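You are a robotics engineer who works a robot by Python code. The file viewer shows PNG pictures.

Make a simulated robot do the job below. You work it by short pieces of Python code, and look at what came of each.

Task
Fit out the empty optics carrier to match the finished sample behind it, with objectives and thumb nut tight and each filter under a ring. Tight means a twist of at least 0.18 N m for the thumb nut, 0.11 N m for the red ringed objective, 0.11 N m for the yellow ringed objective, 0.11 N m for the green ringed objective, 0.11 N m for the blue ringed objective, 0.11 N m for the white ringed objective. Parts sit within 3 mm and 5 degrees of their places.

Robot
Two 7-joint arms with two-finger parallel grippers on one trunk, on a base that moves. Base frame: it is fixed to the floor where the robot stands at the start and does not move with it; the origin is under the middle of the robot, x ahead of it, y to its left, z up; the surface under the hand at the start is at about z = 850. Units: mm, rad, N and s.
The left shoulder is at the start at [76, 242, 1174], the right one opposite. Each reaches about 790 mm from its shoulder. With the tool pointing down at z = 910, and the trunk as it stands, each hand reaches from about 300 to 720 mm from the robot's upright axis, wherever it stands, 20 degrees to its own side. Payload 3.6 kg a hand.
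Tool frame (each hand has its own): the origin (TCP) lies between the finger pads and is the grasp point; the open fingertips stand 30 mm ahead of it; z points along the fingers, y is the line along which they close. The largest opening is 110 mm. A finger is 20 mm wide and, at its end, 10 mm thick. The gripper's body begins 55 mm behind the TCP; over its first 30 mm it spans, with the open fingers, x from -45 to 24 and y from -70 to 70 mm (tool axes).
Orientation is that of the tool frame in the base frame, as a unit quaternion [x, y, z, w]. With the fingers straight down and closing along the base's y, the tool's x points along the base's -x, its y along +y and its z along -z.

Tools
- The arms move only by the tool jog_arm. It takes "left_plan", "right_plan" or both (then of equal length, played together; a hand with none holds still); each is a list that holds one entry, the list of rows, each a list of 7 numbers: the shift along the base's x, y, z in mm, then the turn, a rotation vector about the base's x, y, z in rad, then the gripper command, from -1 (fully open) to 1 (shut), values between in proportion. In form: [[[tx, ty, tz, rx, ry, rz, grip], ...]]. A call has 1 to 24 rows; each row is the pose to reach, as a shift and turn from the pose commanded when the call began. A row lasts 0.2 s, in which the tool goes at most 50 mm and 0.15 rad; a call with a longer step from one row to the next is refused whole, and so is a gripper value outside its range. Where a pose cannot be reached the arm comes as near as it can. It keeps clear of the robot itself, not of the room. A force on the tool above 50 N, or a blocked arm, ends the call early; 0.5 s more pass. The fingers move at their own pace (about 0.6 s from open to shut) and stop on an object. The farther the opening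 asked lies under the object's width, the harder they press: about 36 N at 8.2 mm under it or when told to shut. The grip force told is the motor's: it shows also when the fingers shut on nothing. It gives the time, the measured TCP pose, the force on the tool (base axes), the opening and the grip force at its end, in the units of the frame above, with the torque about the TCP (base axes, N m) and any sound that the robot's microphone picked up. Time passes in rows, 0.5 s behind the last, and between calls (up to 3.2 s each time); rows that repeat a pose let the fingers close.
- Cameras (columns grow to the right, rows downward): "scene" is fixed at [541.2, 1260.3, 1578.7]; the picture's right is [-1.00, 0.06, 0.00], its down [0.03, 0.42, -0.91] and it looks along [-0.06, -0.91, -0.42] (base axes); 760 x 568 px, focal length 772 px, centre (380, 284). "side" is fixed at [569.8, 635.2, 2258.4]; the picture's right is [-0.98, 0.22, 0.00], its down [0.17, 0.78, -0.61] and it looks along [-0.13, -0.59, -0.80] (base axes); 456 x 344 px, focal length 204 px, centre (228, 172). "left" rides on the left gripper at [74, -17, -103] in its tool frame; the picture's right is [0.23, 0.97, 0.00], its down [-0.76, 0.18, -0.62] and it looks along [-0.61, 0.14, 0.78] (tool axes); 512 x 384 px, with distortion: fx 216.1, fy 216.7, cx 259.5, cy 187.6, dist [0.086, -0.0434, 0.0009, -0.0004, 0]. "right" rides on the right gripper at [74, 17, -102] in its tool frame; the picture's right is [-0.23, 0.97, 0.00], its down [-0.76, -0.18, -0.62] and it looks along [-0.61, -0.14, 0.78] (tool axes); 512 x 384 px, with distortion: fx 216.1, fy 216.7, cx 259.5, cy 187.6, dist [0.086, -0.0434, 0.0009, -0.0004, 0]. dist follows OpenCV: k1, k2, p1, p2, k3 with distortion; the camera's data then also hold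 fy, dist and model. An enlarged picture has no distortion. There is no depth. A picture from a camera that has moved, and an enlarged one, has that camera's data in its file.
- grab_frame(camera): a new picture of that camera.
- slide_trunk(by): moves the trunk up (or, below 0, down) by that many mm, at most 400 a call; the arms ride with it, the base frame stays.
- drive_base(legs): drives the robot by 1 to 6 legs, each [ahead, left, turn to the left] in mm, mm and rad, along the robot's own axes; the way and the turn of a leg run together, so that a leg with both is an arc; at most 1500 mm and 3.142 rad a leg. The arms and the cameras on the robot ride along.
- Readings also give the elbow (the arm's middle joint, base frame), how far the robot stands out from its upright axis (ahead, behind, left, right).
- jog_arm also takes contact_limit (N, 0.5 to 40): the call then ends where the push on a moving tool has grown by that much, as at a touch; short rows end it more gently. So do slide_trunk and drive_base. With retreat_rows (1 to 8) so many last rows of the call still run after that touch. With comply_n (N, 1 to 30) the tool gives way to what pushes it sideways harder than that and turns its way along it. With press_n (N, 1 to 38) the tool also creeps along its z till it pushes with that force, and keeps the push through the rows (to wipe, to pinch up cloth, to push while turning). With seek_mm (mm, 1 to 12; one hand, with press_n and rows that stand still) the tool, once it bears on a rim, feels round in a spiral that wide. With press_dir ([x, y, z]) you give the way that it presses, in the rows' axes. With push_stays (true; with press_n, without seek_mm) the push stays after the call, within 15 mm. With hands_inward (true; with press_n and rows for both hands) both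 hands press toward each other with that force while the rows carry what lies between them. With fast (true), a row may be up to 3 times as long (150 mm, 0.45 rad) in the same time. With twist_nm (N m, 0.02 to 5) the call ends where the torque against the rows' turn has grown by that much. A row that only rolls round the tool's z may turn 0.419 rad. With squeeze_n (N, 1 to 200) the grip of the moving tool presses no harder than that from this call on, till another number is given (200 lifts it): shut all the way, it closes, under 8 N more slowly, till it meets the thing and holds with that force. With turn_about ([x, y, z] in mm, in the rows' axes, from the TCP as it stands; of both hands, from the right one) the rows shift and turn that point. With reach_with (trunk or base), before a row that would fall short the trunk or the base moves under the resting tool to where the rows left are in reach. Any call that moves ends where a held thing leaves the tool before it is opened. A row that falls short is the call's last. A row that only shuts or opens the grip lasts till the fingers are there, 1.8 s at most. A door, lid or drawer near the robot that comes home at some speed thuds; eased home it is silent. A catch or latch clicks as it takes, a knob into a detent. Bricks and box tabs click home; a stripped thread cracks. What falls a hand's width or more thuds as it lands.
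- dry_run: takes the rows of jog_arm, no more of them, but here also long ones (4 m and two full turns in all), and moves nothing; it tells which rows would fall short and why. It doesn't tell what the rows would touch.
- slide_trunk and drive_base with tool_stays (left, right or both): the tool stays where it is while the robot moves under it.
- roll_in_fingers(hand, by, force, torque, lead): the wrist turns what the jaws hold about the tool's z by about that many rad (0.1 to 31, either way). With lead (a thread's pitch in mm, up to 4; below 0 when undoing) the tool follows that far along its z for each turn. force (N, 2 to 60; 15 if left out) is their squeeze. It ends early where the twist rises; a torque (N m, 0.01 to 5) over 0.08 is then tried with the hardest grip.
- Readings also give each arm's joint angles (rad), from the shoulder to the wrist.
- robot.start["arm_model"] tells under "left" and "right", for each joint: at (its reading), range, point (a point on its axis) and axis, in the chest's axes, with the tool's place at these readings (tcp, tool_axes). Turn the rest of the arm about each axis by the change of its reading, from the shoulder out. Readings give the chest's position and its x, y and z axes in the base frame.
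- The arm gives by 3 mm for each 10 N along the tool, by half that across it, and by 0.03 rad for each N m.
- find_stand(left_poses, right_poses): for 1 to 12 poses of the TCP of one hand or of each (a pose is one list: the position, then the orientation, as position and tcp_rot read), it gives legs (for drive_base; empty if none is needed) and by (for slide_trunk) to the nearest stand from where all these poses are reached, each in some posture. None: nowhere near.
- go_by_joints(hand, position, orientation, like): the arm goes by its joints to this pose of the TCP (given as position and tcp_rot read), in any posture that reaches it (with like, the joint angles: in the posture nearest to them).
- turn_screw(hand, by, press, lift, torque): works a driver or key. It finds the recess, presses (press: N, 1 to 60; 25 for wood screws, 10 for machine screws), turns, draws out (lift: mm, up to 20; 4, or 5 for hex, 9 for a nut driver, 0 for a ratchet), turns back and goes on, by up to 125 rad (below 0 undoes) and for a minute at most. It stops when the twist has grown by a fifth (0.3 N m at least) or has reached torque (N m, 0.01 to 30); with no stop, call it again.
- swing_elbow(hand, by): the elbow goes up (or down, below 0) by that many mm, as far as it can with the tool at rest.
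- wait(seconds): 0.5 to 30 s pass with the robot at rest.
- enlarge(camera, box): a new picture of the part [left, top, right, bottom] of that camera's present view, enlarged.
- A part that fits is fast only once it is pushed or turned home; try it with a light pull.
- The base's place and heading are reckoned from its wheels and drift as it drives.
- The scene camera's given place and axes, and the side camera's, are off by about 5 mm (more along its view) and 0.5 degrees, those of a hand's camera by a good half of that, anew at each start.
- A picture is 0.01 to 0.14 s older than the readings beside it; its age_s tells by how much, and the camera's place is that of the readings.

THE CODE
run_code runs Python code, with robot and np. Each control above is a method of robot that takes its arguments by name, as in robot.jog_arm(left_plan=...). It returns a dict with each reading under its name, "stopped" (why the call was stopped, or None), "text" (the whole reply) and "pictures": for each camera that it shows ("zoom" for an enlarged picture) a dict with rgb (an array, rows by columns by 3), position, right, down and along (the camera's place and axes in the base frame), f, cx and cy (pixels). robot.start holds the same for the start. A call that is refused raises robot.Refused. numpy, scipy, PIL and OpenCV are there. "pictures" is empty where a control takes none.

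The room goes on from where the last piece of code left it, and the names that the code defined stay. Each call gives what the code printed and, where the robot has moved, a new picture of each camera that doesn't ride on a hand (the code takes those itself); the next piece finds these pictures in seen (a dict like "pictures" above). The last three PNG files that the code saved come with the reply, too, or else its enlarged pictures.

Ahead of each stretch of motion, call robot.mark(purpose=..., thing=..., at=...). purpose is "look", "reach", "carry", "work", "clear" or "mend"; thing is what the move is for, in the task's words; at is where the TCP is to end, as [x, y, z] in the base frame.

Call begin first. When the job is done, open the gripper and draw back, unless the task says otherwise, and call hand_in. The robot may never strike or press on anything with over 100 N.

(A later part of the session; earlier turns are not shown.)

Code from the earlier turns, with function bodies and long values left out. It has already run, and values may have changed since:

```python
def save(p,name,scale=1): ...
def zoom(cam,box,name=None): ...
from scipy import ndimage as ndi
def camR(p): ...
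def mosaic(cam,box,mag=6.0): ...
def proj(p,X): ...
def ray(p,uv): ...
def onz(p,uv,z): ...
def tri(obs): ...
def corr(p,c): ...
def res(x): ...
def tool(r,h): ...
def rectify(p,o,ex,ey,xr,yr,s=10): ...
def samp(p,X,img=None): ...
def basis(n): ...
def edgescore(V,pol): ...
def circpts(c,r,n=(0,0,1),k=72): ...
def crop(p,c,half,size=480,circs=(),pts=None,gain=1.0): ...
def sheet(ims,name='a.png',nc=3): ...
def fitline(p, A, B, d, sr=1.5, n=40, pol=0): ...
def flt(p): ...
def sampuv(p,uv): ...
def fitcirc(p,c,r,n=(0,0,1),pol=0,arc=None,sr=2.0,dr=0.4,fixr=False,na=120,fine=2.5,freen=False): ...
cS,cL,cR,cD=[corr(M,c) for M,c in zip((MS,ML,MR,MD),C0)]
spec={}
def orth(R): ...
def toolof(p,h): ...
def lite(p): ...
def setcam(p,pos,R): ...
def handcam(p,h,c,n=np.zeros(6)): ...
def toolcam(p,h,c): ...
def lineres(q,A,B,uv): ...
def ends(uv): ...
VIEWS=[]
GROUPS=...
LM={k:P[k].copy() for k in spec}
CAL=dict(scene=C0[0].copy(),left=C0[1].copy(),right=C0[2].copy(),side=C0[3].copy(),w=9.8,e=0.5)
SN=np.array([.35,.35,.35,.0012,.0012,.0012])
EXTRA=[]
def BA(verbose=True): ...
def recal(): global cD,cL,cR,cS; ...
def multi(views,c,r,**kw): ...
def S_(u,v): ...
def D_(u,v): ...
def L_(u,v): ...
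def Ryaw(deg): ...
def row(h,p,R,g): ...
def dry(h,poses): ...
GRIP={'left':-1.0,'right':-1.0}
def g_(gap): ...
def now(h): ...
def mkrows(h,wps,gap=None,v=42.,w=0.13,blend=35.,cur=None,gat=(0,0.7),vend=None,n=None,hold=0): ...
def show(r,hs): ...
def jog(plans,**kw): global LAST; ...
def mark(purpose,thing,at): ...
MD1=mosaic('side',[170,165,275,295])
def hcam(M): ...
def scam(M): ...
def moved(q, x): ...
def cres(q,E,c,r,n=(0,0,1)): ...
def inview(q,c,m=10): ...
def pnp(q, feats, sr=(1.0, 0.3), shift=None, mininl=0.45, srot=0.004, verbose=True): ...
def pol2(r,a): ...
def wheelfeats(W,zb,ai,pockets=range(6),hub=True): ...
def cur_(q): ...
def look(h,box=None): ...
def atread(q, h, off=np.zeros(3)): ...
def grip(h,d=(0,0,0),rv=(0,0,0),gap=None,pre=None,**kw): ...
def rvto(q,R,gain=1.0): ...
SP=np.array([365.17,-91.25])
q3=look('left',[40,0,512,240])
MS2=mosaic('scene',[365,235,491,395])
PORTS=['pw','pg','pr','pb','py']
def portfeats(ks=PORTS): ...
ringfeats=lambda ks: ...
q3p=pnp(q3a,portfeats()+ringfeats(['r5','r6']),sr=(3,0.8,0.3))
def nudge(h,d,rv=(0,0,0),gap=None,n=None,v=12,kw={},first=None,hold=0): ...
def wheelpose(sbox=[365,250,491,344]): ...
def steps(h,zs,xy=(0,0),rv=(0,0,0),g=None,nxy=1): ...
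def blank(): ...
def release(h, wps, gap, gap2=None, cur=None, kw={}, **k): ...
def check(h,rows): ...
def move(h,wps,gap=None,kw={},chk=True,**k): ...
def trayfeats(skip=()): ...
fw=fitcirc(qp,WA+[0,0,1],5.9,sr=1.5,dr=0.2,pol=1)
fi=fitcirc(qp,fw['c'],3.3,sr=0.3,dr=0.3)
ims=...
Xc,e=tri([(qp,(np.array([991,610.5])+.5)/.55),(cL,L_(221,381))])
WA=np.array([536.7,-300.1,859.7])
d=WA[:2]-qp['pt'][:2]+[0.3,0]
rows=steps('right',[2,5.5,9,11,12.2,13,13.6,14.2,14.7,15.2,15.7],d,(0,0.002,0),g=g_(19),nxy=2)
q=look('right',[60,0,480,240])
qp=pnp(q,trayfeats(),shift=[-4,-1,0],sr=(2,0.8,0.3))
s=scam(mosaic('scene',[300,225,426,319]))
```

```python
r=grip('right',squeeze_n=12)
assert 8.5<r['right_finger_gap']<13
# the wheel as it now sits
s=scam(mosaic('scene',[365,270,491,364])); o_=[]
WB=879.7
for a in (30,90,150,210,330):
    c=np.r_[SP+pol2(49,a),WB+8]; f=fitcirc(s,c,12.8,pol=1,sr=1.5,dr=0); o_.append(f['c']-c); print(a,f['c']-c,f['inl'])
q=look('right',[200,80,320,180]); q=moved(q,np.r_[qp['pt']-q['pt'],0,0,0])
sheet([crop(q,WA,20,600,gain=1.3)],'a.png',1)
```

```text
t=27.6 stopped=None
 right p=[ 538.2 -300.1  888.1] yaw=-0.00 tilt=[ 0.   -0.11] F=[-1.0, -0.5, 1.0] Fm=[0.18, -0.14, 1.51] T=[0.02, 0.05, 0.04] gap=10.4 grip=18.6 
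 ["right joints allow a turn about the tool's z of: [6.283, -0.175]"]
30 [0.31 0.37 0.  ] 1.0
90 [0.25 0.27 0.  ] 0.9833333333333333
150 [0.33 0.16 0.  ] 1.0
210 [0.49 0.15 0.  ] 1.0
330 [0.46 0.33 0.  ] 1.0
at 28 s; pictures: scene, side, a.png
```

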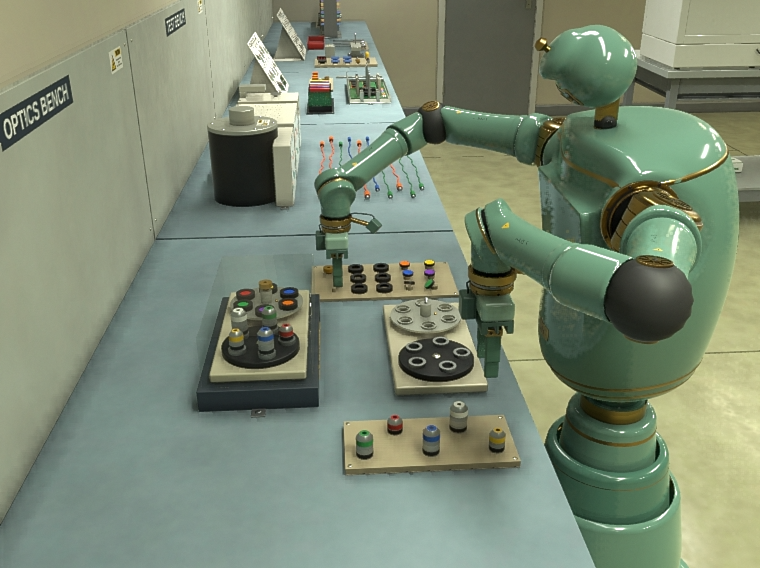

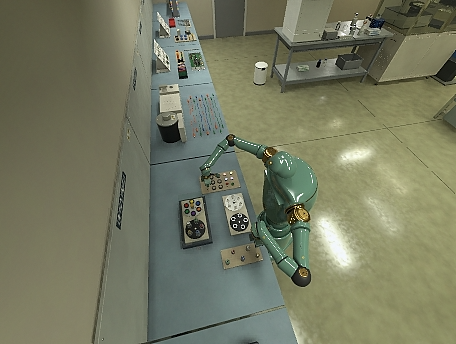

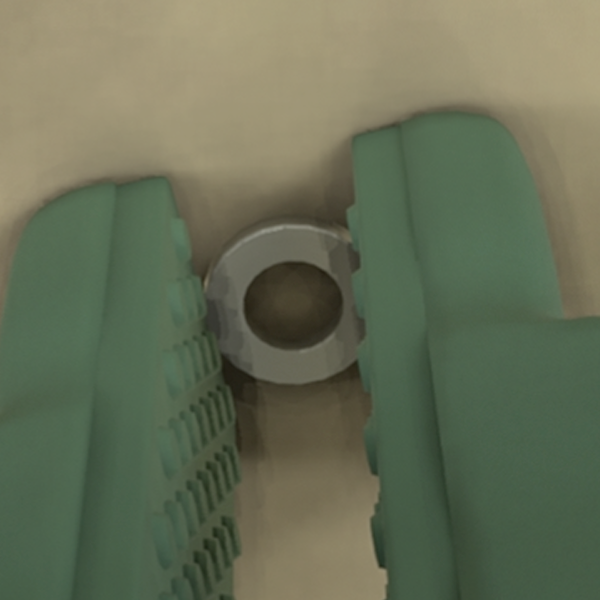

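```python
WC=SP+[0.37,0.25]   # wheel centre as it sits
mark('carry','washer',[SP[0],SP[1],941])
r=move('right',[([536.7,-300.5,960],0),([SP[0]+12,SP[1]-15,985],0),([SP[0],SP[1],958],0)],cur=(qp['pt']-[0,0,1.5],Ryaw(0)),blend=[45,25],v=36)
q=look('right',[60,0,480,240]); print(q['pt'])
qp=pnp(q,wheelfeats(WC,WB,180,hub=False)+portfeats(),shift=[-3,-1,0],sr=(4,0.8,0.3))
s=scam(mosaic('scene',[365,240,491,334]))
save(qp,'a.png',0.55)
sheet([crop(qp,qp['pt']-[0,0,30],16,600,gain=1.3),crop(s,np.r_[SP,925],22,600)],'b.png',2)
```

```text
t=30.4 stopped=None
 right p=[366.5 -90.5 959.4] yaw=-0.00 tilt=[ 0.   -0.11] F=[-0.1, 0.8, -0.7] Fm=None T=[0.01, -0.01, 0.01] gap=10.3 grip=17.7 
 ["right joints allow a turn about the tool's z of: [5.585, -1.047]"]
[366.77 -90.58 960.73]
pnp n=16/23 dx [-2.7   0.1  -1.93 -0.24 -0.42 -0.1 ] sd [0.06 0.04 0.05 0.03 0.05 0.01] rms [0.6, 0.6, 0.3, 0.8, 0.7, 1.9, 0.8, 0.8, 1.1, 1.1, 0.8, 0.7, 0.5, 0.4, 1.0, 0.9]
  tool [364.07 -90.48 958.81] yaw -0.07 tilt [ 0.48 -0.41]
at 30 s; pictures: scene, side, a.png, b.png
```

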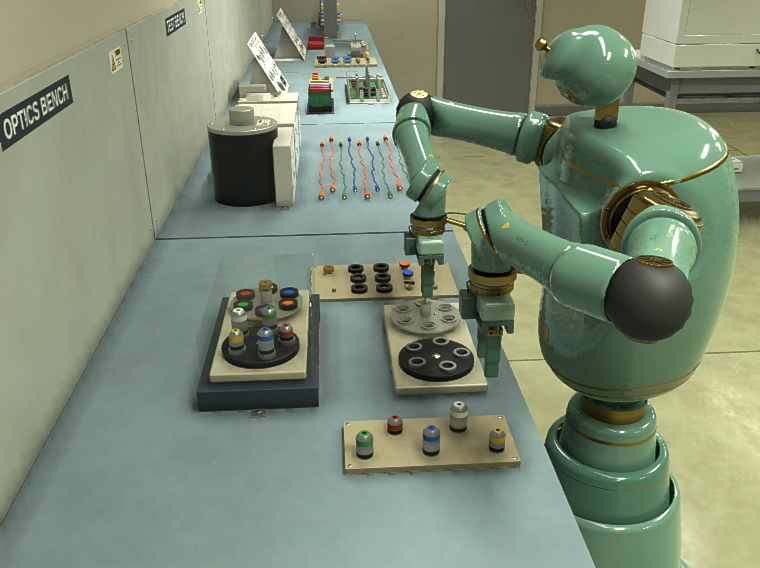

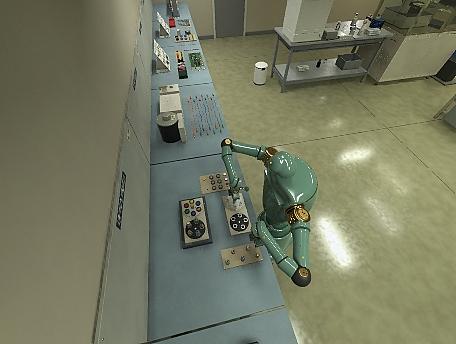

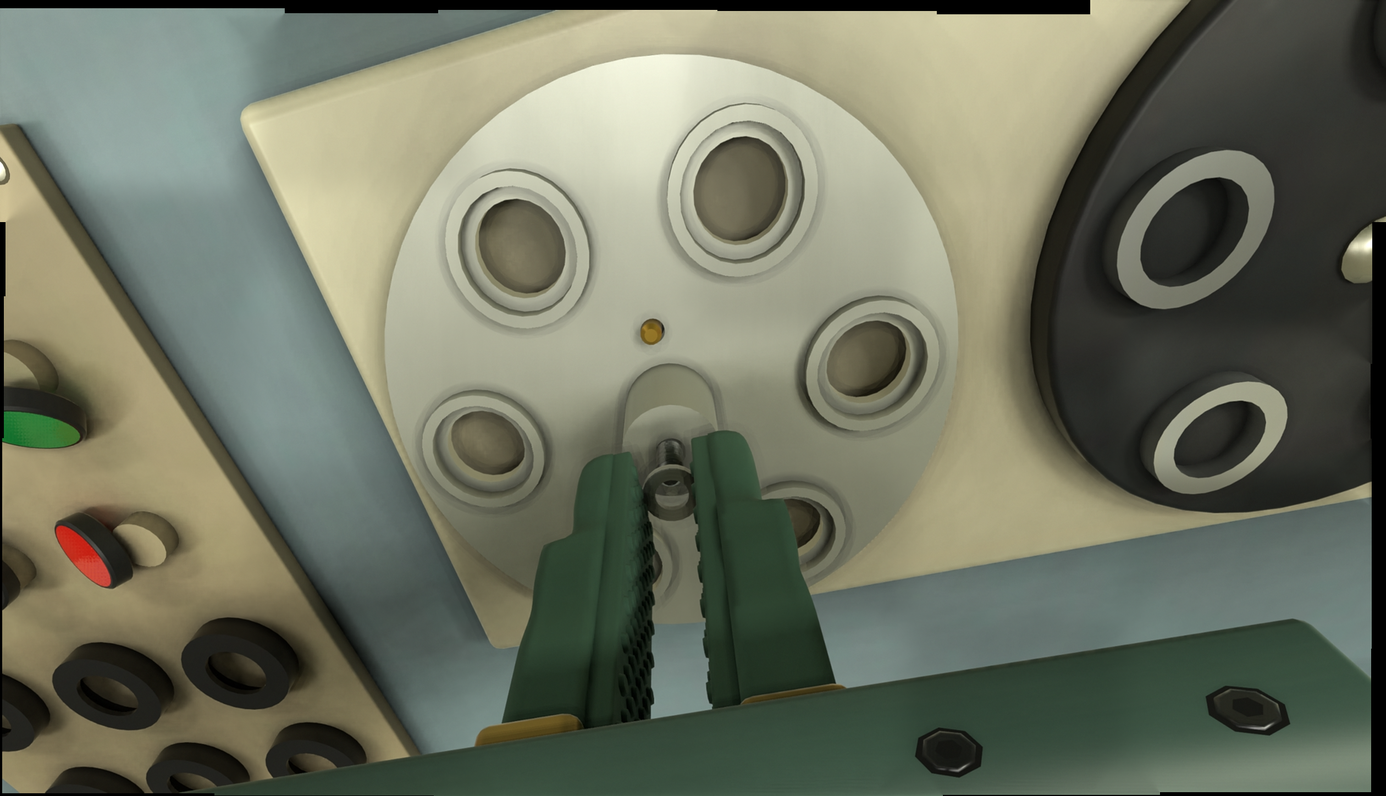

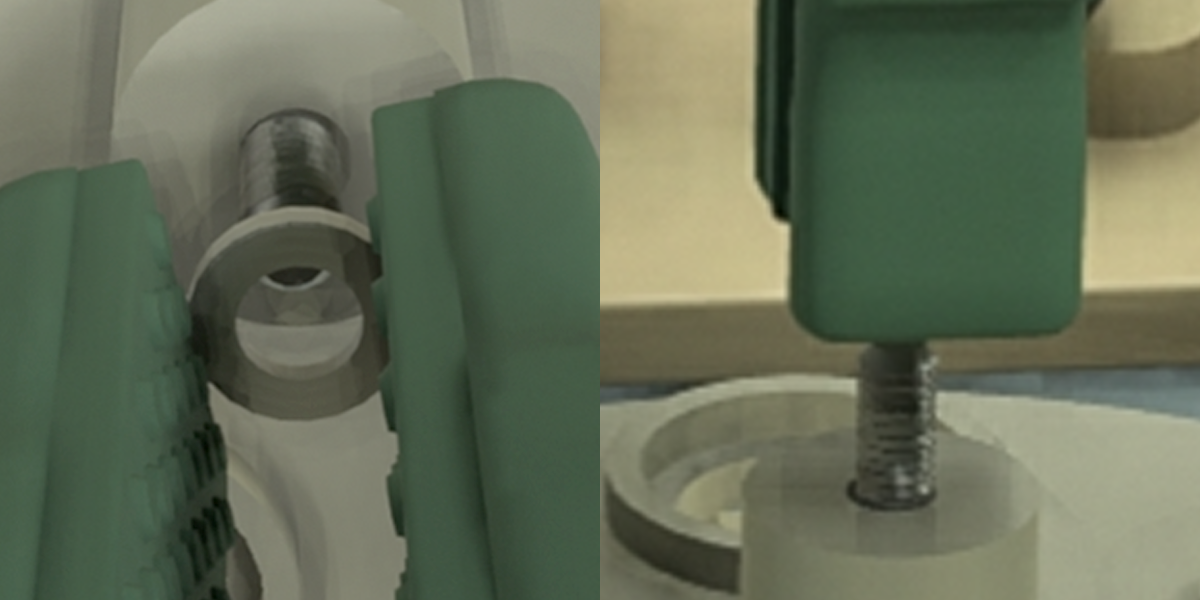

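```python
SN[:]=[1.8,1.8,1.2,.0012,.0012,.0012]
for i,a in enumerate((30,90,150,210,270,330)):
    LM['k%d'%a]=np.r_[WC+pol2(49,a),WB+8]; spec['k%d'%a]=(12.77,1)
GROUPS.append(['k%d'%a for a in (30,90,150,210,270,330)])
def wheel_rigid(L):
    ks=[a for a in (30,90,150,210,270,330) if 'k%d'%a in L]
    if len(ks)<3: return np.zeros(1)
    Z=np.array([L['k%d'%a][0]+1j*L['k%d'%a][1] for a in ks]); M=49*np.exp(1j*np.radians(ks)); Zc=Z-Z.mean(); Mc=M-M.mean(); rot=(Zc*Mc.conj()).sum(); e=Zc-Mc*rot/abs(rot)
    return np.r_[e.real,e.imag]/0.05
EXTRA.append(wheel_rigid)
def addview(q,raw,ks,sg=0.7,minin=0.6):
    ob={}
    for k in ks:
        if not inview(q,LM[k]): continue
        rr,pol=spec[k]; f=fitcirc(q,LM[k],rr,pol=pol,sr=0.6,dr=0.1)
        if f['inl']>minin and abs(f['r']-rr)<0.25: ob[k]=(f['uv'],sg)
    VIEWS.append(dict(p=lite(raw),cam=raw['cam'],obs=ob)); print(len(VIEWS)-1,raw['cam'],list(ob))
KW=['k%d'%a for a in (30,90,150,210,270,330)]
Mr=mosaic('right',[0,0,512,240]); qq=setcam(Mr,qp['position'],camR(qp)); flt(qq)
addview(qq,Mr,KW+PORTS+['r1','r2','r3','r4','r5','r6','fb','tC'])
Ms=mosaic('scene',[365,270,491,385]); addview(scam(Ms),Ms,KW+PORTS,0.35)
addview(q3p,dict(MS2,**{}) if False else dict(lite(setcam(q3,q3['position'],camR(q3))),cam='left'),[]) ; VIEWS.pop()
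# fingers at the present opening
tq=toolcam(Mr,'right',CAL['right']); tq['rgb']=Mr['rgb']
BA()
for k in KW+PORTS: print(k,LM[k])
```

```text
4 right ['k90', 'k150', 'k210', 'k270', 'pw', 'pg', 'r4', 'r6', 'fb', 'tC']
5 scene ['k30', 'k90', 'k150', 'k210', 'k330', 'pw', 'pg', 'pr', 'pb', 'py']
6 left []
rms 0.26 w,e [9.81 0.87]
scene [ 0.78 -2.53 -0.95  0.05 -0.03 -0.39]
left [-3.55 -0.92  4.42 -0.13 -0.31  0.17]
right [-2.97  4.79  5.28 -0.07  0.2   0.46]
side [-1.48  5.13 -6.67 -0.15  0.13  0.04]
n 1 [1.28 0.21 0.94 0.01 0.   0.04]
n 2 [-0.49 -0.64  0.04  0.02  0.01 -0.02]
n 4 [-1.36 -0.28 -1.19  0.02  0.01 -0.  ]
[]
k30 [409.36 -66.4  888.24]
k90 [366.85 -42.02 888.23]
k150 [324.49 -66.64 888.24]
k210 [ 324.63 -115.64  888.24]
k270 [ 367.14 -140.01  888.23]
k330 [ 409.5  -115.4   888.24]
pw [403.9   41.56 889.16]
pg [352.48  24.91 889.16]
pr [320.7   68.65 889.16]
pb [352.48 112.42 889.16]
py [403.93  95.67 889.16]
at 30 s; pictures: 597_zoom.png, 598_zoom.png, 599_zoom.png
```

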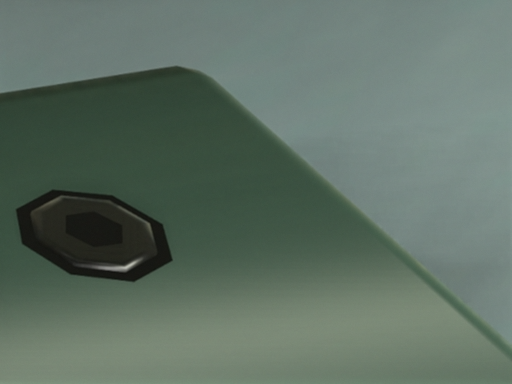

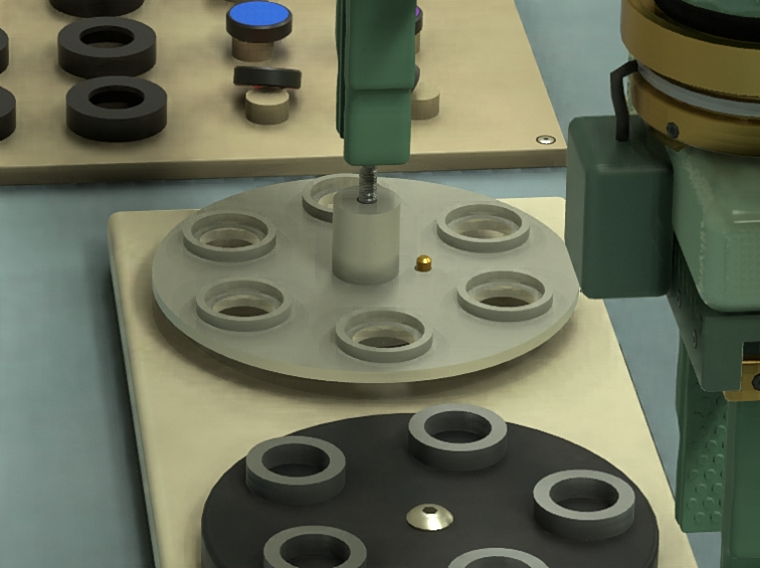

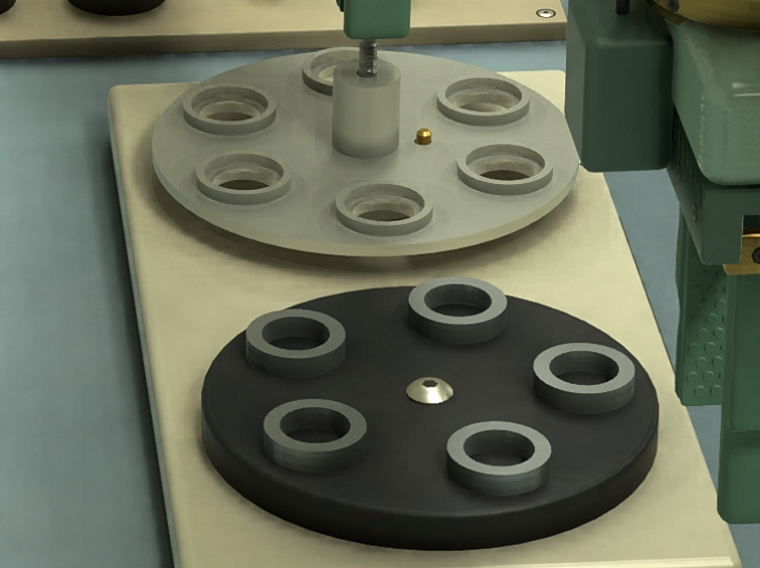

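```python
recal(); d1=scam(MD1)
WC=np.mean([LM[k][:2] for k in KW],0); WB=LM['k30'][2]-8; AI=180.17
ped=multi([cS,d1],np.r_[WC,WB],27.9,sr=1.5,dr=0.2); print(WC,WB,ped)
q=handcam(Mr,'right',CAL['right'],VIEWS[4]['n'])
def wfeats(ks=KW): 
    F=[]
    for k in ks: F+=[(LM[k],12.77,dict(pol=1)),(LM[k],15.45,dict())]
    return F
qp=pnp(q,wfeats()+portfeats(),sr=(0.5,0.3))
c0=qp['pt']+qp['Rt']@[0,0,28.4]
fi=fitcirc(qp,c0,3.3,sr=1.5,dr=0.2,arc=[(260,100)]); fo_=fitcirc(qp,fi['c'],5.9,sr=0.4,dr=0.2,arc=[(310,50),(130,230)])
print('washer hole',fi['c'],fi['r'],fi['inl'],'outer',fo_['c'],fo_['r'],fo_['inl'],'tool',qp['Rt'].T@(fi['c']-qp['pt']))
s=scam(mosaic('scene',[365,240,491,334]))
e1,x1,_=fitline(s,np.r_[WC[0]+3,WC[1],912],np.r_[WC[0]+3,WC[1],918],[1,0,0],sr=1.2); e2,x2,_=fitline(s,np.r_[WC[0]-3,WC[1],912],np.r_[WC[0]-3,WC[1],918],[1,0,0],sr=1.2); print(e1.mean(0),e2.mean(0))
SP=ped[0][:2]
sheet([crop(qp,c0,12,700,[(fi['c'],fi['r']),(fi['c'],6),(np.r_[SP,921.8],2),(np.r_[SP,WB+30],3),(fi['c']-[0,0,1.6],6)],gain=1.3),crop(s,np.r_[SP,922],16,700,[(np.r_[SP,921.8],2),(np.r_[SP,WB+30],3),(np.r_[WC,WB+30],11)],pts=[qp['pt']+qp['Rt']@np.array([x,15,30]) for x in (-10.5,0,10.5)],gain=1.3)],'a.png',2)
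```

```text
[366.99 -91.02] 880.2385491466044 (array([366.63, -91.33, 880.21]), array([27.9 , 27.99]), array([0.05, 0.05]), [0.92, 0.97])
pnp n=16/22 dx [ 0.02 -0.01  0.01  0.    0.01 -0.  ] sd [0.06 0.03 0.05 0.02 0.05 0.01] rms [0.4, 0.3, 0.4, 0.3, 0.5, 0.3, 0.5, 0.3, 0.4, 0.3, 0.4, 0.4, 0.3, 0.5, 0.2, 0.3]
  tool [365.43 -90.87 959.56] yaw 0.03 tilt [ 0.04 -0.16]
washer hole [366.15 -90.92 931.16] 3.387137246628836 0.9850746268656716 outer [366.16 -90.93 931.16] 5.925410217709616 0.9242424242424242 tool [-0.7   0.03 28.4 ]
[369.54 -91.02 915.21] [364.91 -91.02 914.38]
at 30 s; pictures: a.png
```

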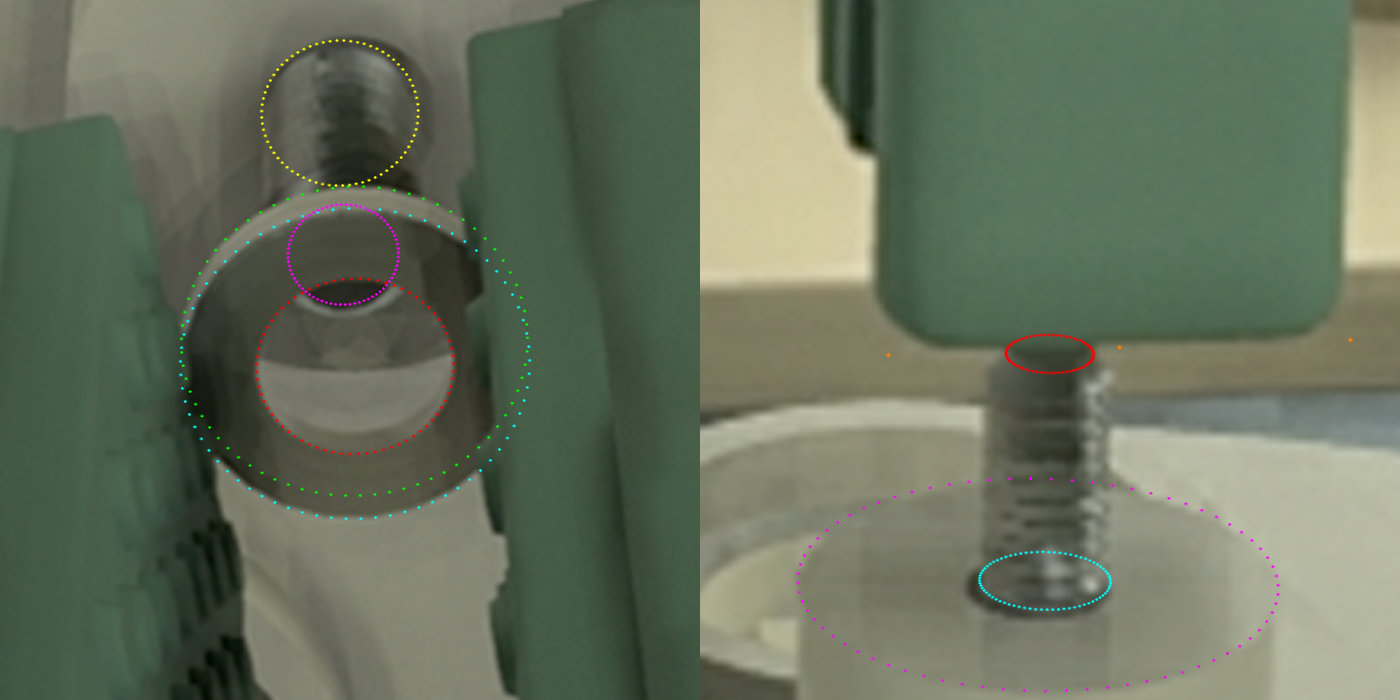

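```python
r=jog({'right':steps('right',[1.5,3.5,5.5,7,8.2,9.4,10.8,12.5,14.5,16.3,17.7,18.6,19.2],(0.4,-0.4),nxy=1)},contact_limit=3)
q=look('right',[60,0,480,240]); qp=pnp(q,wfeats()+portfeats(),shift=[-1.4,-0.3,-1.2],sr=(2,0.6,0.3))
s=scam(mosaic('scene',[365,240,491,334]))
sheet([crop(qp,np.r_[SP,912],16,600,gain=1.3),crop(s,np.r_[SP,915],22,600)],'a.png',2)
```

```text
t=33.0 stopped=stopped in row 10 (right hand): the force on the tool changed by as much as was asked; the commanded pose now lies on the row's line, as far along as the tool got
 right p=[366.4 -91.4 946. ] yaw=-0.00 tilt=[0. 0.] F=[0.5, 1.4, -1.0] Fm=None T=[0.06, 0.01, 0.01] gap=10.4 grip=18.2 
 ["right joints allow a turn about the tool's z of: [5.585, -1.047]", "stopped in row 10 (right hand): the force on the tool changed by as much as was asked; the commanded pose now lies on the row's line, as far along as the tool got"]
pnp n=14/22 dx [-2.32 -1.69 -0.45 -0.01 -0.05 -0.07] sd [0.05 0.03 0.04 0.02 0.04 0.01] rms [0.4, 0.6, 0.4, 0.2, 0.6, 0.3, 0.6, 0.3, 0.4, 0.3, 0.3, 0.4, 0.4, 0.6]
  tool [366.31 -91.93 945.42] yaw 0.01 tilt [ 0.02 -0.03]
at 33 s; pictures: scene, side, a.png
```

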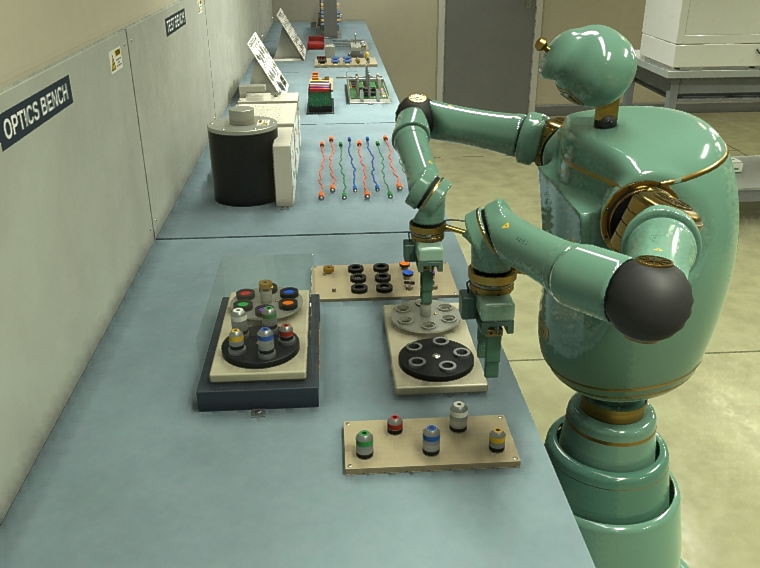

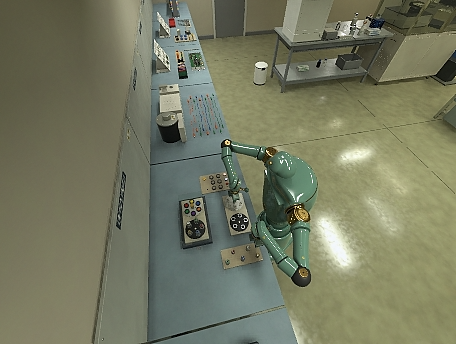

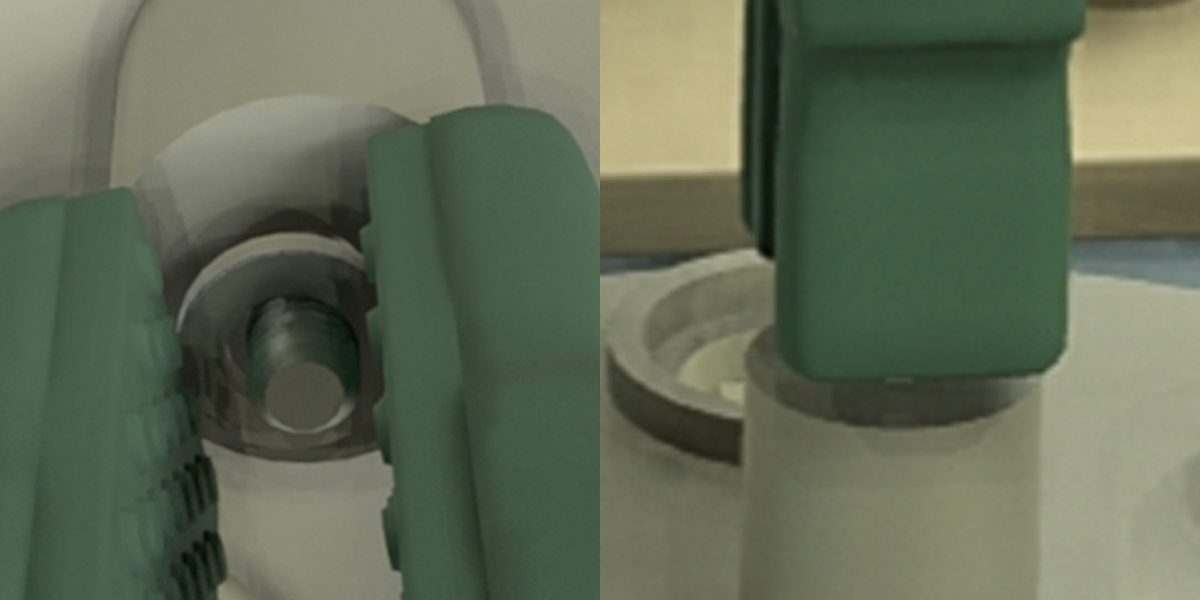

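```python
r=jog({'right':steps('right',[1.3,2.8,4,4.7],(-0.3,0.5))},contact_limit=5)
NT=LM['nut'].copy(); TZ=LM['tA'][2]-0.15; print(NT,TZ)
p=qp['pt']+[-0.3,0.5,-4.7]
mark('reach','thumb nut',NT+[0,0,21.5])
r=release('right',[(p+[0,0,45],0),(np.r_[NT[:2]+[-15,15],965],0),(NT+[0,0,38],0)],20,38,cur=(p,Ryaw(0)),blend=[20,40],v=38)
q=look('right',[60,0,480,240]); qp=pnp(q,trayfeats(),shift=[-2,-1,0],sr=(3,0.8,0.3))
fn=fitcirc(qp,NT,3.25,pol=1,sr=2); print('nut',fn['c'],fn['inl'])
s=scam(mosaic('scene',[365,240,491,334]))
sheet([crop(qp,NT,30,600,gain=1.3),crop(s,np.r_[SP,915],22,600)],'a.png',2)
```

```text
t=34.0 stopped=None
 right p=[366.4 -91.  940.2] yaw=-0.00 tilt=[ 0.   -0.11] F=[-0.4, 0.4, 0.5] Fm=None T=[-0.02, -0.01, -0.03] gap=10.4 grip=18.2 
 ["right joints allow a turn about the tool's z of: [5.585, -1.047]"]
[ 557.55 -367.52  872.46] 858.350699718203
t=37.4 stopped=None
 right p=[ 539.8 -346.2  955.9] yaw=-0.34 tilt=[0. 0.] F=[-0.4, 0.5, -0.3] Fm=None T=[-0.01, -0.02, 0.01] gap=36.6 grip=0.1 
 ['right hand out of reach, approached as far as the arm can: row 12 (row 12: joint 7 at its end (1 is at the shoulder); short by 22.0 mm and 0.0 rad)', "right joints allow a turn about the tool's z of: [5.934, 0.0]"]
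pnp n=6/15 dx [-2.51 -1.62 -0.66  0.24 -0.06 -0.01] sd [0.1  0.09 0.08 0.05 0.06 0.02] rms [1.0, 0.6, 0.7, 1.4, 2.6, 0.5]
  tool [ 538.98 -347.66  955.75] yaw -0.04 tilt [-0.03  0.19]
nut [ 557.44 -367.34  872.46] 0.9583333333333334
at 37 s; pictures: scene, side, a.png
```

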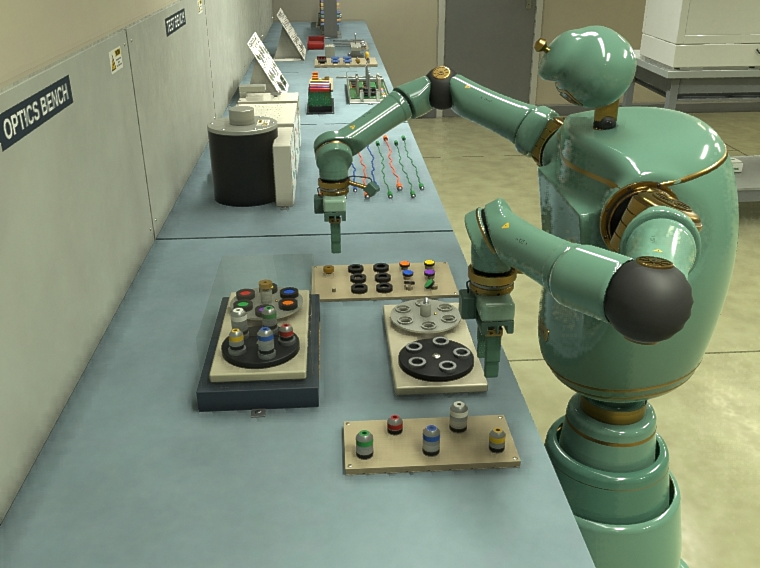

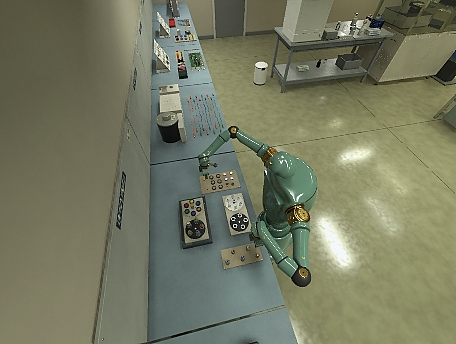

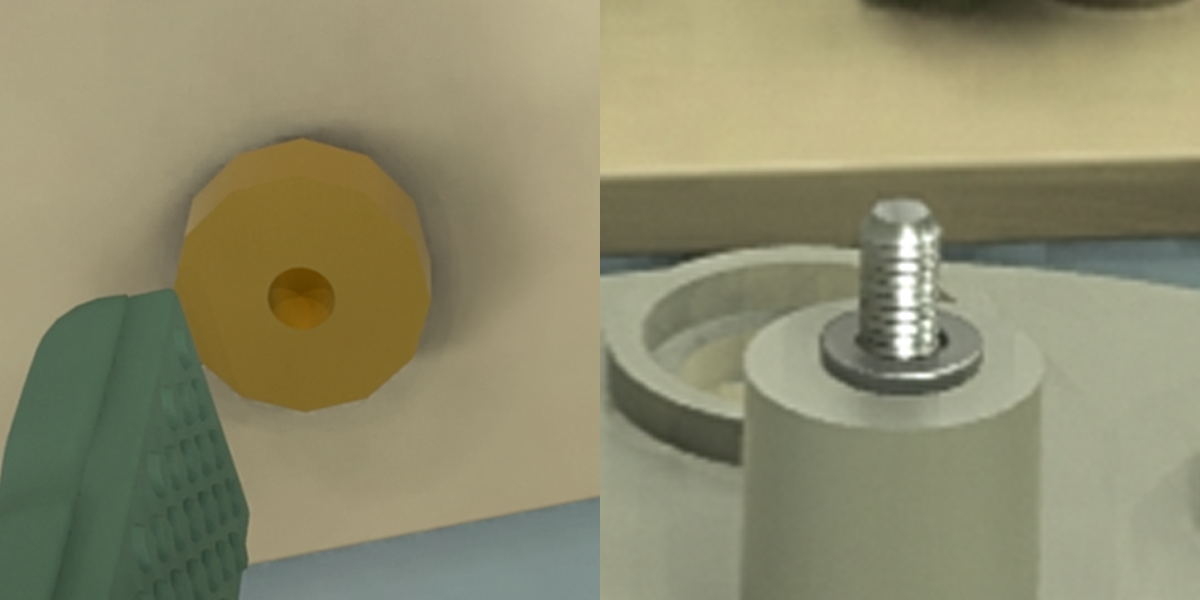

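```python
def release(h,wps,gap,gap2=None,cur=None,kw={},**k):
    GRIP0=GRIP[h]; GRIP[h]=g_(gap); rows=mkrows(h,wps,gap2,cur=cur,gat=k.pop('gat',(0.35,0.9)),**k); GRIP[h]=GRIP0
    assert len(rows)<=23
    rows=np.vstack([[0,0,0,0,0,0,g_(gap)],rows]); assert check(h,rows)
    return jog({h:rows},**kw)
a=np.radians(np.arange(0,360,1.0)); rs=np.arange(11,14,0.02); U=np.c_[np.cos(a),np.sin(a),0*a]
S=edgescore(samp(qp,fn['c']+U[:,None,:]*rs[None,:,None]),0); rr=rs[ndi.gaussian_filter1d(S,3,axis=1).argmax(1)]
m=(np.degrees(a)<80)|(np.degrees(a)>310); z=((rr-rr[m].mean())*np.exp(12j*a))[m].mean(); va=np.degrees(np.angle(z))/12; print('vertex angle',va,abs(z),rr[m].min(),rr[m].max())
ywn=((va+15)%30)-30; ywn=ywn-30 if ywn>-15 else ywn; print(ywn)
NT=fn['c']
r=move('right',[(NT+[-1,1,50],ywn),(NT+[0,0,21.5],ywn)],gap=36,cur=cur_(qp),v=25,blend=20)
q=look('right',[60,0,480,240]); qp=pnp(q,trayfeats(),shift=[-2,-1,0],sr=(3,0.8,0.3))
fn=fitcirc(qp,NT,3.25,pol=1,sr=2); print('nut',fn['c'],fn['inl'],qp['Rt'].T@(fn['c']-qp['pt']))
save(qp,'a.png',0.5)
```

```text
vertex angle -13.546803928583811 0.09166830667454992 12.459999999999969 12.959999999999958
-28.546803928583813
t=39.9 stopped=None
 right p=[ 558.2 -365.3  894.5] yaw=-28.71 tilt=[-0.06 -0.22] F=[0.5, 0.2, -0.3] Fm=None T=[0.0, -0.01, -0.01] gap=36.6 grip=0.0 
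 ["right joints allow a turn about the tool's z of: [5.585, -0.349]"]
pnp n=3/15 dx [-1.55 -0.32 -0.45  0.32 -0.37 -0.  ] sd [0.06 0.07 0.1  0.13 0.08 0.04] rms [0.7, 1.5, 0.2]
  tool [ 557.58 -366.19  895.5 ] yaw -28.66 tilt [0.04 0.01]
nut [ 557.55 -367.6   872.46] 0.8166666666666667 [-0.64 -1.26 23.04]
at 40 s; pictures: scene, side, a.png
```

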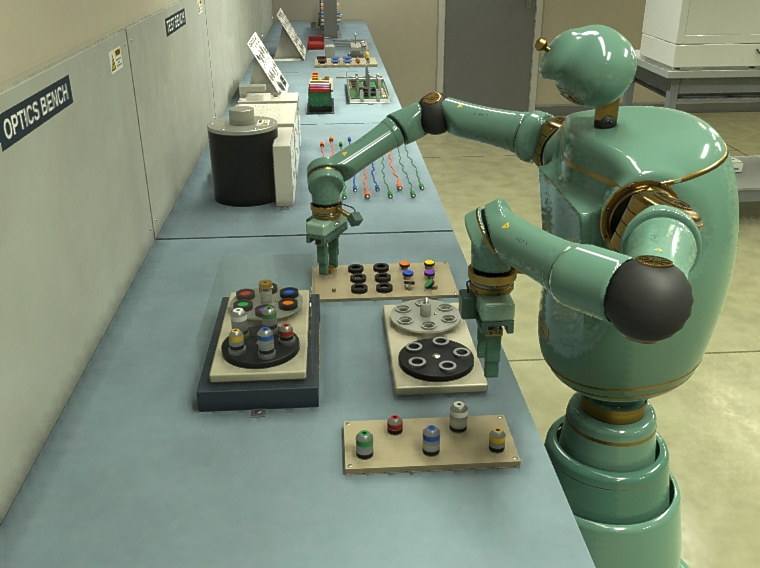

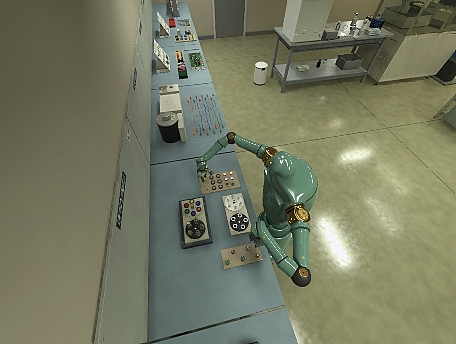

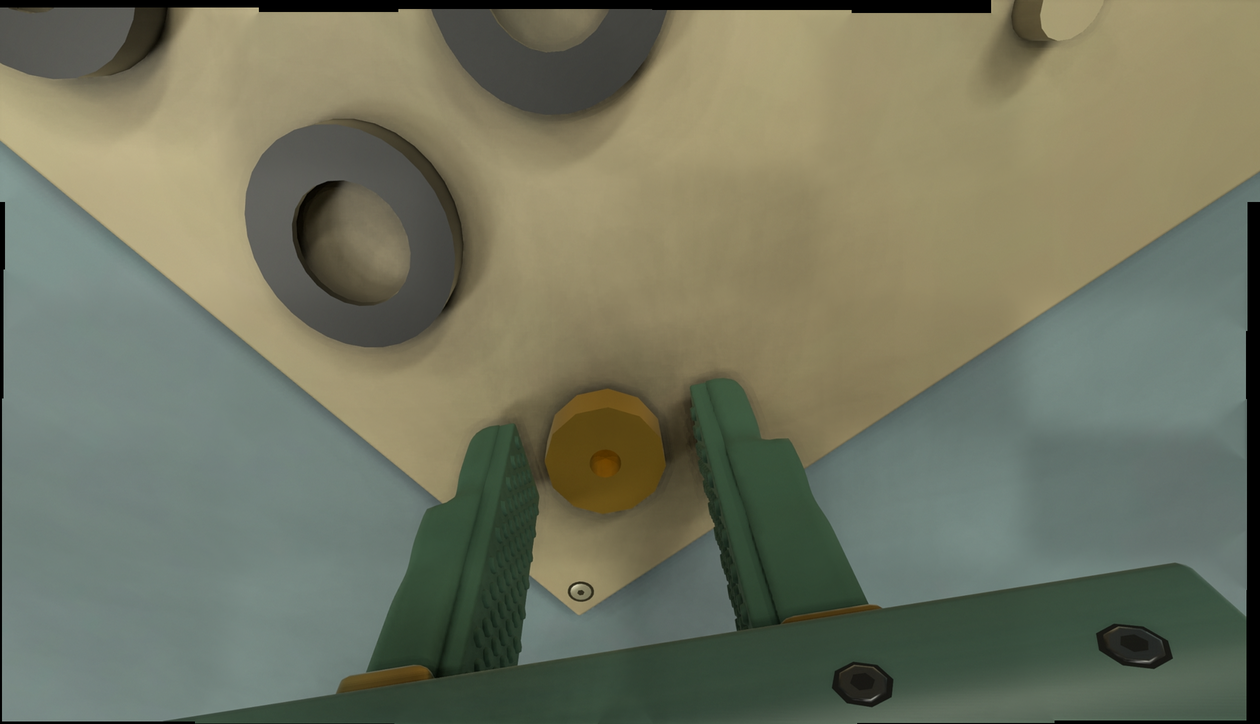

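```python
tg=fn['c']+[0,0,21.7]
r=grip('right',tg-qp['pt'],squeeze_n=25)
assert 22<r['right_finger_gap']<27
mark('carry','thumb nut',[SP[0],SP[1],957])
# nut bottom is 35.7 below the TCP; spindle top at 922.2
r=move('right',[(tg+[0,0,75],ywn),([SP[0]+12,SP[1]-18,990],0),([SP[0],SP[1],964],0)],cur=(tg,qp['Rt']),blend=[45,25],v=38)
q=look('right',[60,0,480,240]); qp=pnp(q,wfeats()+portfeats(),shift=[-2,-1,-1],sr=(3,0.8,0.3))
fn=fitcirc(qp,qp['pt']+qp['Rt']@[0,0,21.7],3.3,pol=1,sr=2); print('nut',fn['c'],fn['r'],fn['inl'],qp['Rt'].T@(fn['c']-qp['pt']))
s=scam(mosaic('scene',[365,240,491,334]))
sheet([crop(qp,fn['c'],22,650,[(fn['c'],3.3),(fn['c'],12.7),(fn['c']-[0,0,9.5],12.7)],gain=1.3),crop(s,np.r_[SP,928],22,650,[(fn['c']-[0,0,14],7),(fn['c'],12.7),(np.r_[SP,922.2],2)],gain=1.3)],'a.png',2)
```

```text
t=40.8 stopped=None
 right p=[ 559.3 -366.6  894. ] yaw=-28.60 tilt=[-0.17 -0.19] F=[0.1, -0.3, 0.3] Fm=None T=[0.02, 0.01, 0.0] gap=24.9 grip=24.1 
 ["right joints allow a turn about the tool's z of: [5.585, -0.349]"]
t=44.0 stopped=None
 right p=[366.1 -91.4 962.9] yaw=-0.00 tilt=[-0.23 -0.34] F=[0.4, 0.0, -0.2] Fm=None T=[0.0, -0.05, -0.02] gap=24.9 grip=23.8 
 ["right joints allow a turn about the tool's z of: [5.585, -1.047]"]
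pnp n=14/22 dx [-1.63 -2.76 -0.26  0.02 -0.09 -0.02] sd [0.06 0.04 0.05 0.03 0.05 0.01] rms [0.3, 0.2, 0.5, 0.3, 0.5, 0.3, 0.4, 0.3, 0.6, 0.4, 0.3, 0.3, 0.3, 0.5]
  tool [365.39 -91.6  963.53] yaw -0.04 tilt [-0.09 -0.38]
nut [365.34 -91.72 941.83] 3.3861739028205946 0.7916666666666666 [ 0.02  0.02 21.7 ]
at 44 s; pictures: scene, side, a.png
```

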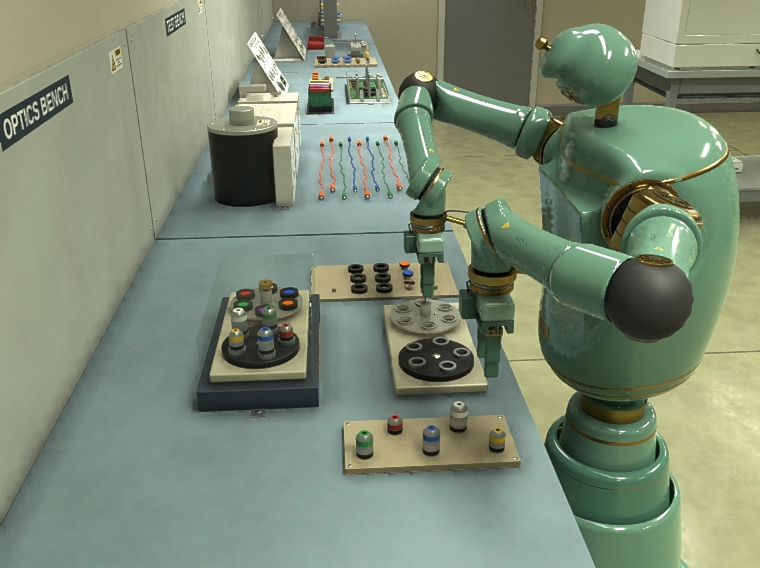

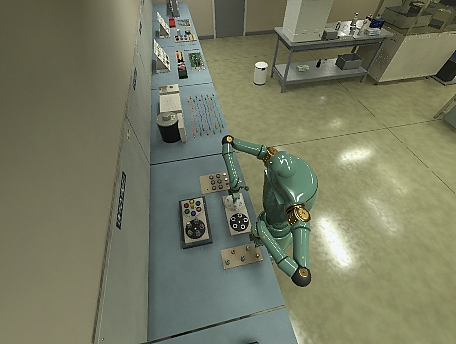

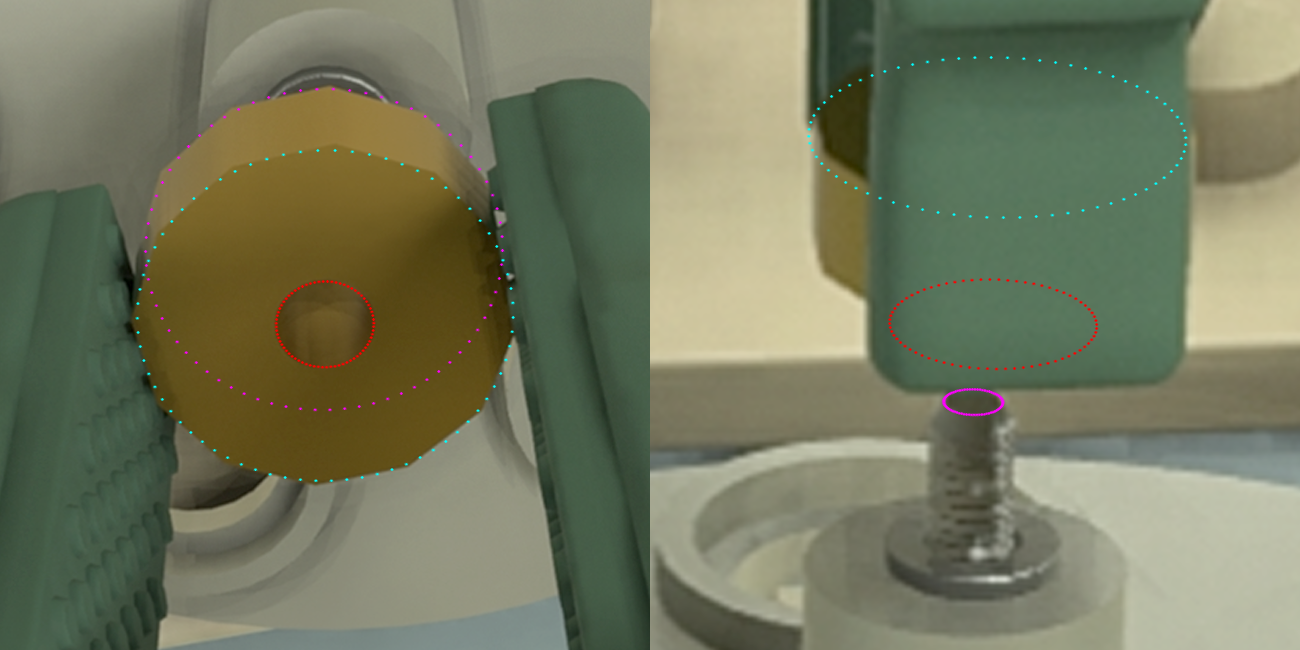

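```python
r=jog({'right':steps('right',[1.2,3,4.5,5.5,6.3,7.1,7.9,8.7,9.5,10.3,11.1,12],(1.1,0.3),(0.0045,-0.001,0))},contact_limit=4)
q=look('right',[60,0,480,240]); qp=pnp(q,wfeats()+portfeats(),shift=[-2,-1.5,-0.5],sr=(3,0.8,0.3))
fn=fitcirc(qp,qp['pt']+qp['Rt']@[0,0,21.7],3.3,pol=1,sr=2); print('nut',fn['c'],fn['r'],fn['inl'],qp['Rt'].T@(fn['c']-qp['pt']))
s=scam(mosaic('scene',[365,240,491,334]))
sheet([crop(qp,fn['c'],22,650,[(fn['c'],3.3),(fn['c'],12.7),(fn['c']-[0,0,9.5],12.7)],gain=1.3),crop(s,np.r_[SP,928],22,650,[(fn['c']-[0,0,14],7),(fn['c'],12.7),(np.r_[SP,922.2],2)],gain=1.3)],'a.png',2)
```

```text
t=46.5 stopped=None
 right p=[368.1 -90.7 951.1] yaw=0.11 tilt=[-0.11  0.34] F=[0.3, 0.5, -0.2] Fm=None T=[0.01, 0.0, -0.01] gap=24.9 grip=24.0 
 ["right joints allow a turn about the tool's z of: [5.585, -1.047]"]
pnp n=15/22 dx [-2.91 -1.69 -0.23  0.06 -0.02 -0.1 ] sd [0.05 0.03 0.04 0.02 0.04 0.01] rms [0.6, 0.4, 0.2, 0.6, 0.3, 0.6, 0.3, 0.5, 0.3, 0.4, 1.1, 0.3, 0.3, 0.4, 0.6]
  tool [367.06 -91.52 951.76] yaw -0.05 tilt [-0.14  0.06]
nut [366.98 -91.46 930.06] 3.3869069059821904 1.0 [ 0.03  0.03 21.7 ]
at 47 s; pictures: scene, side, a.png
```

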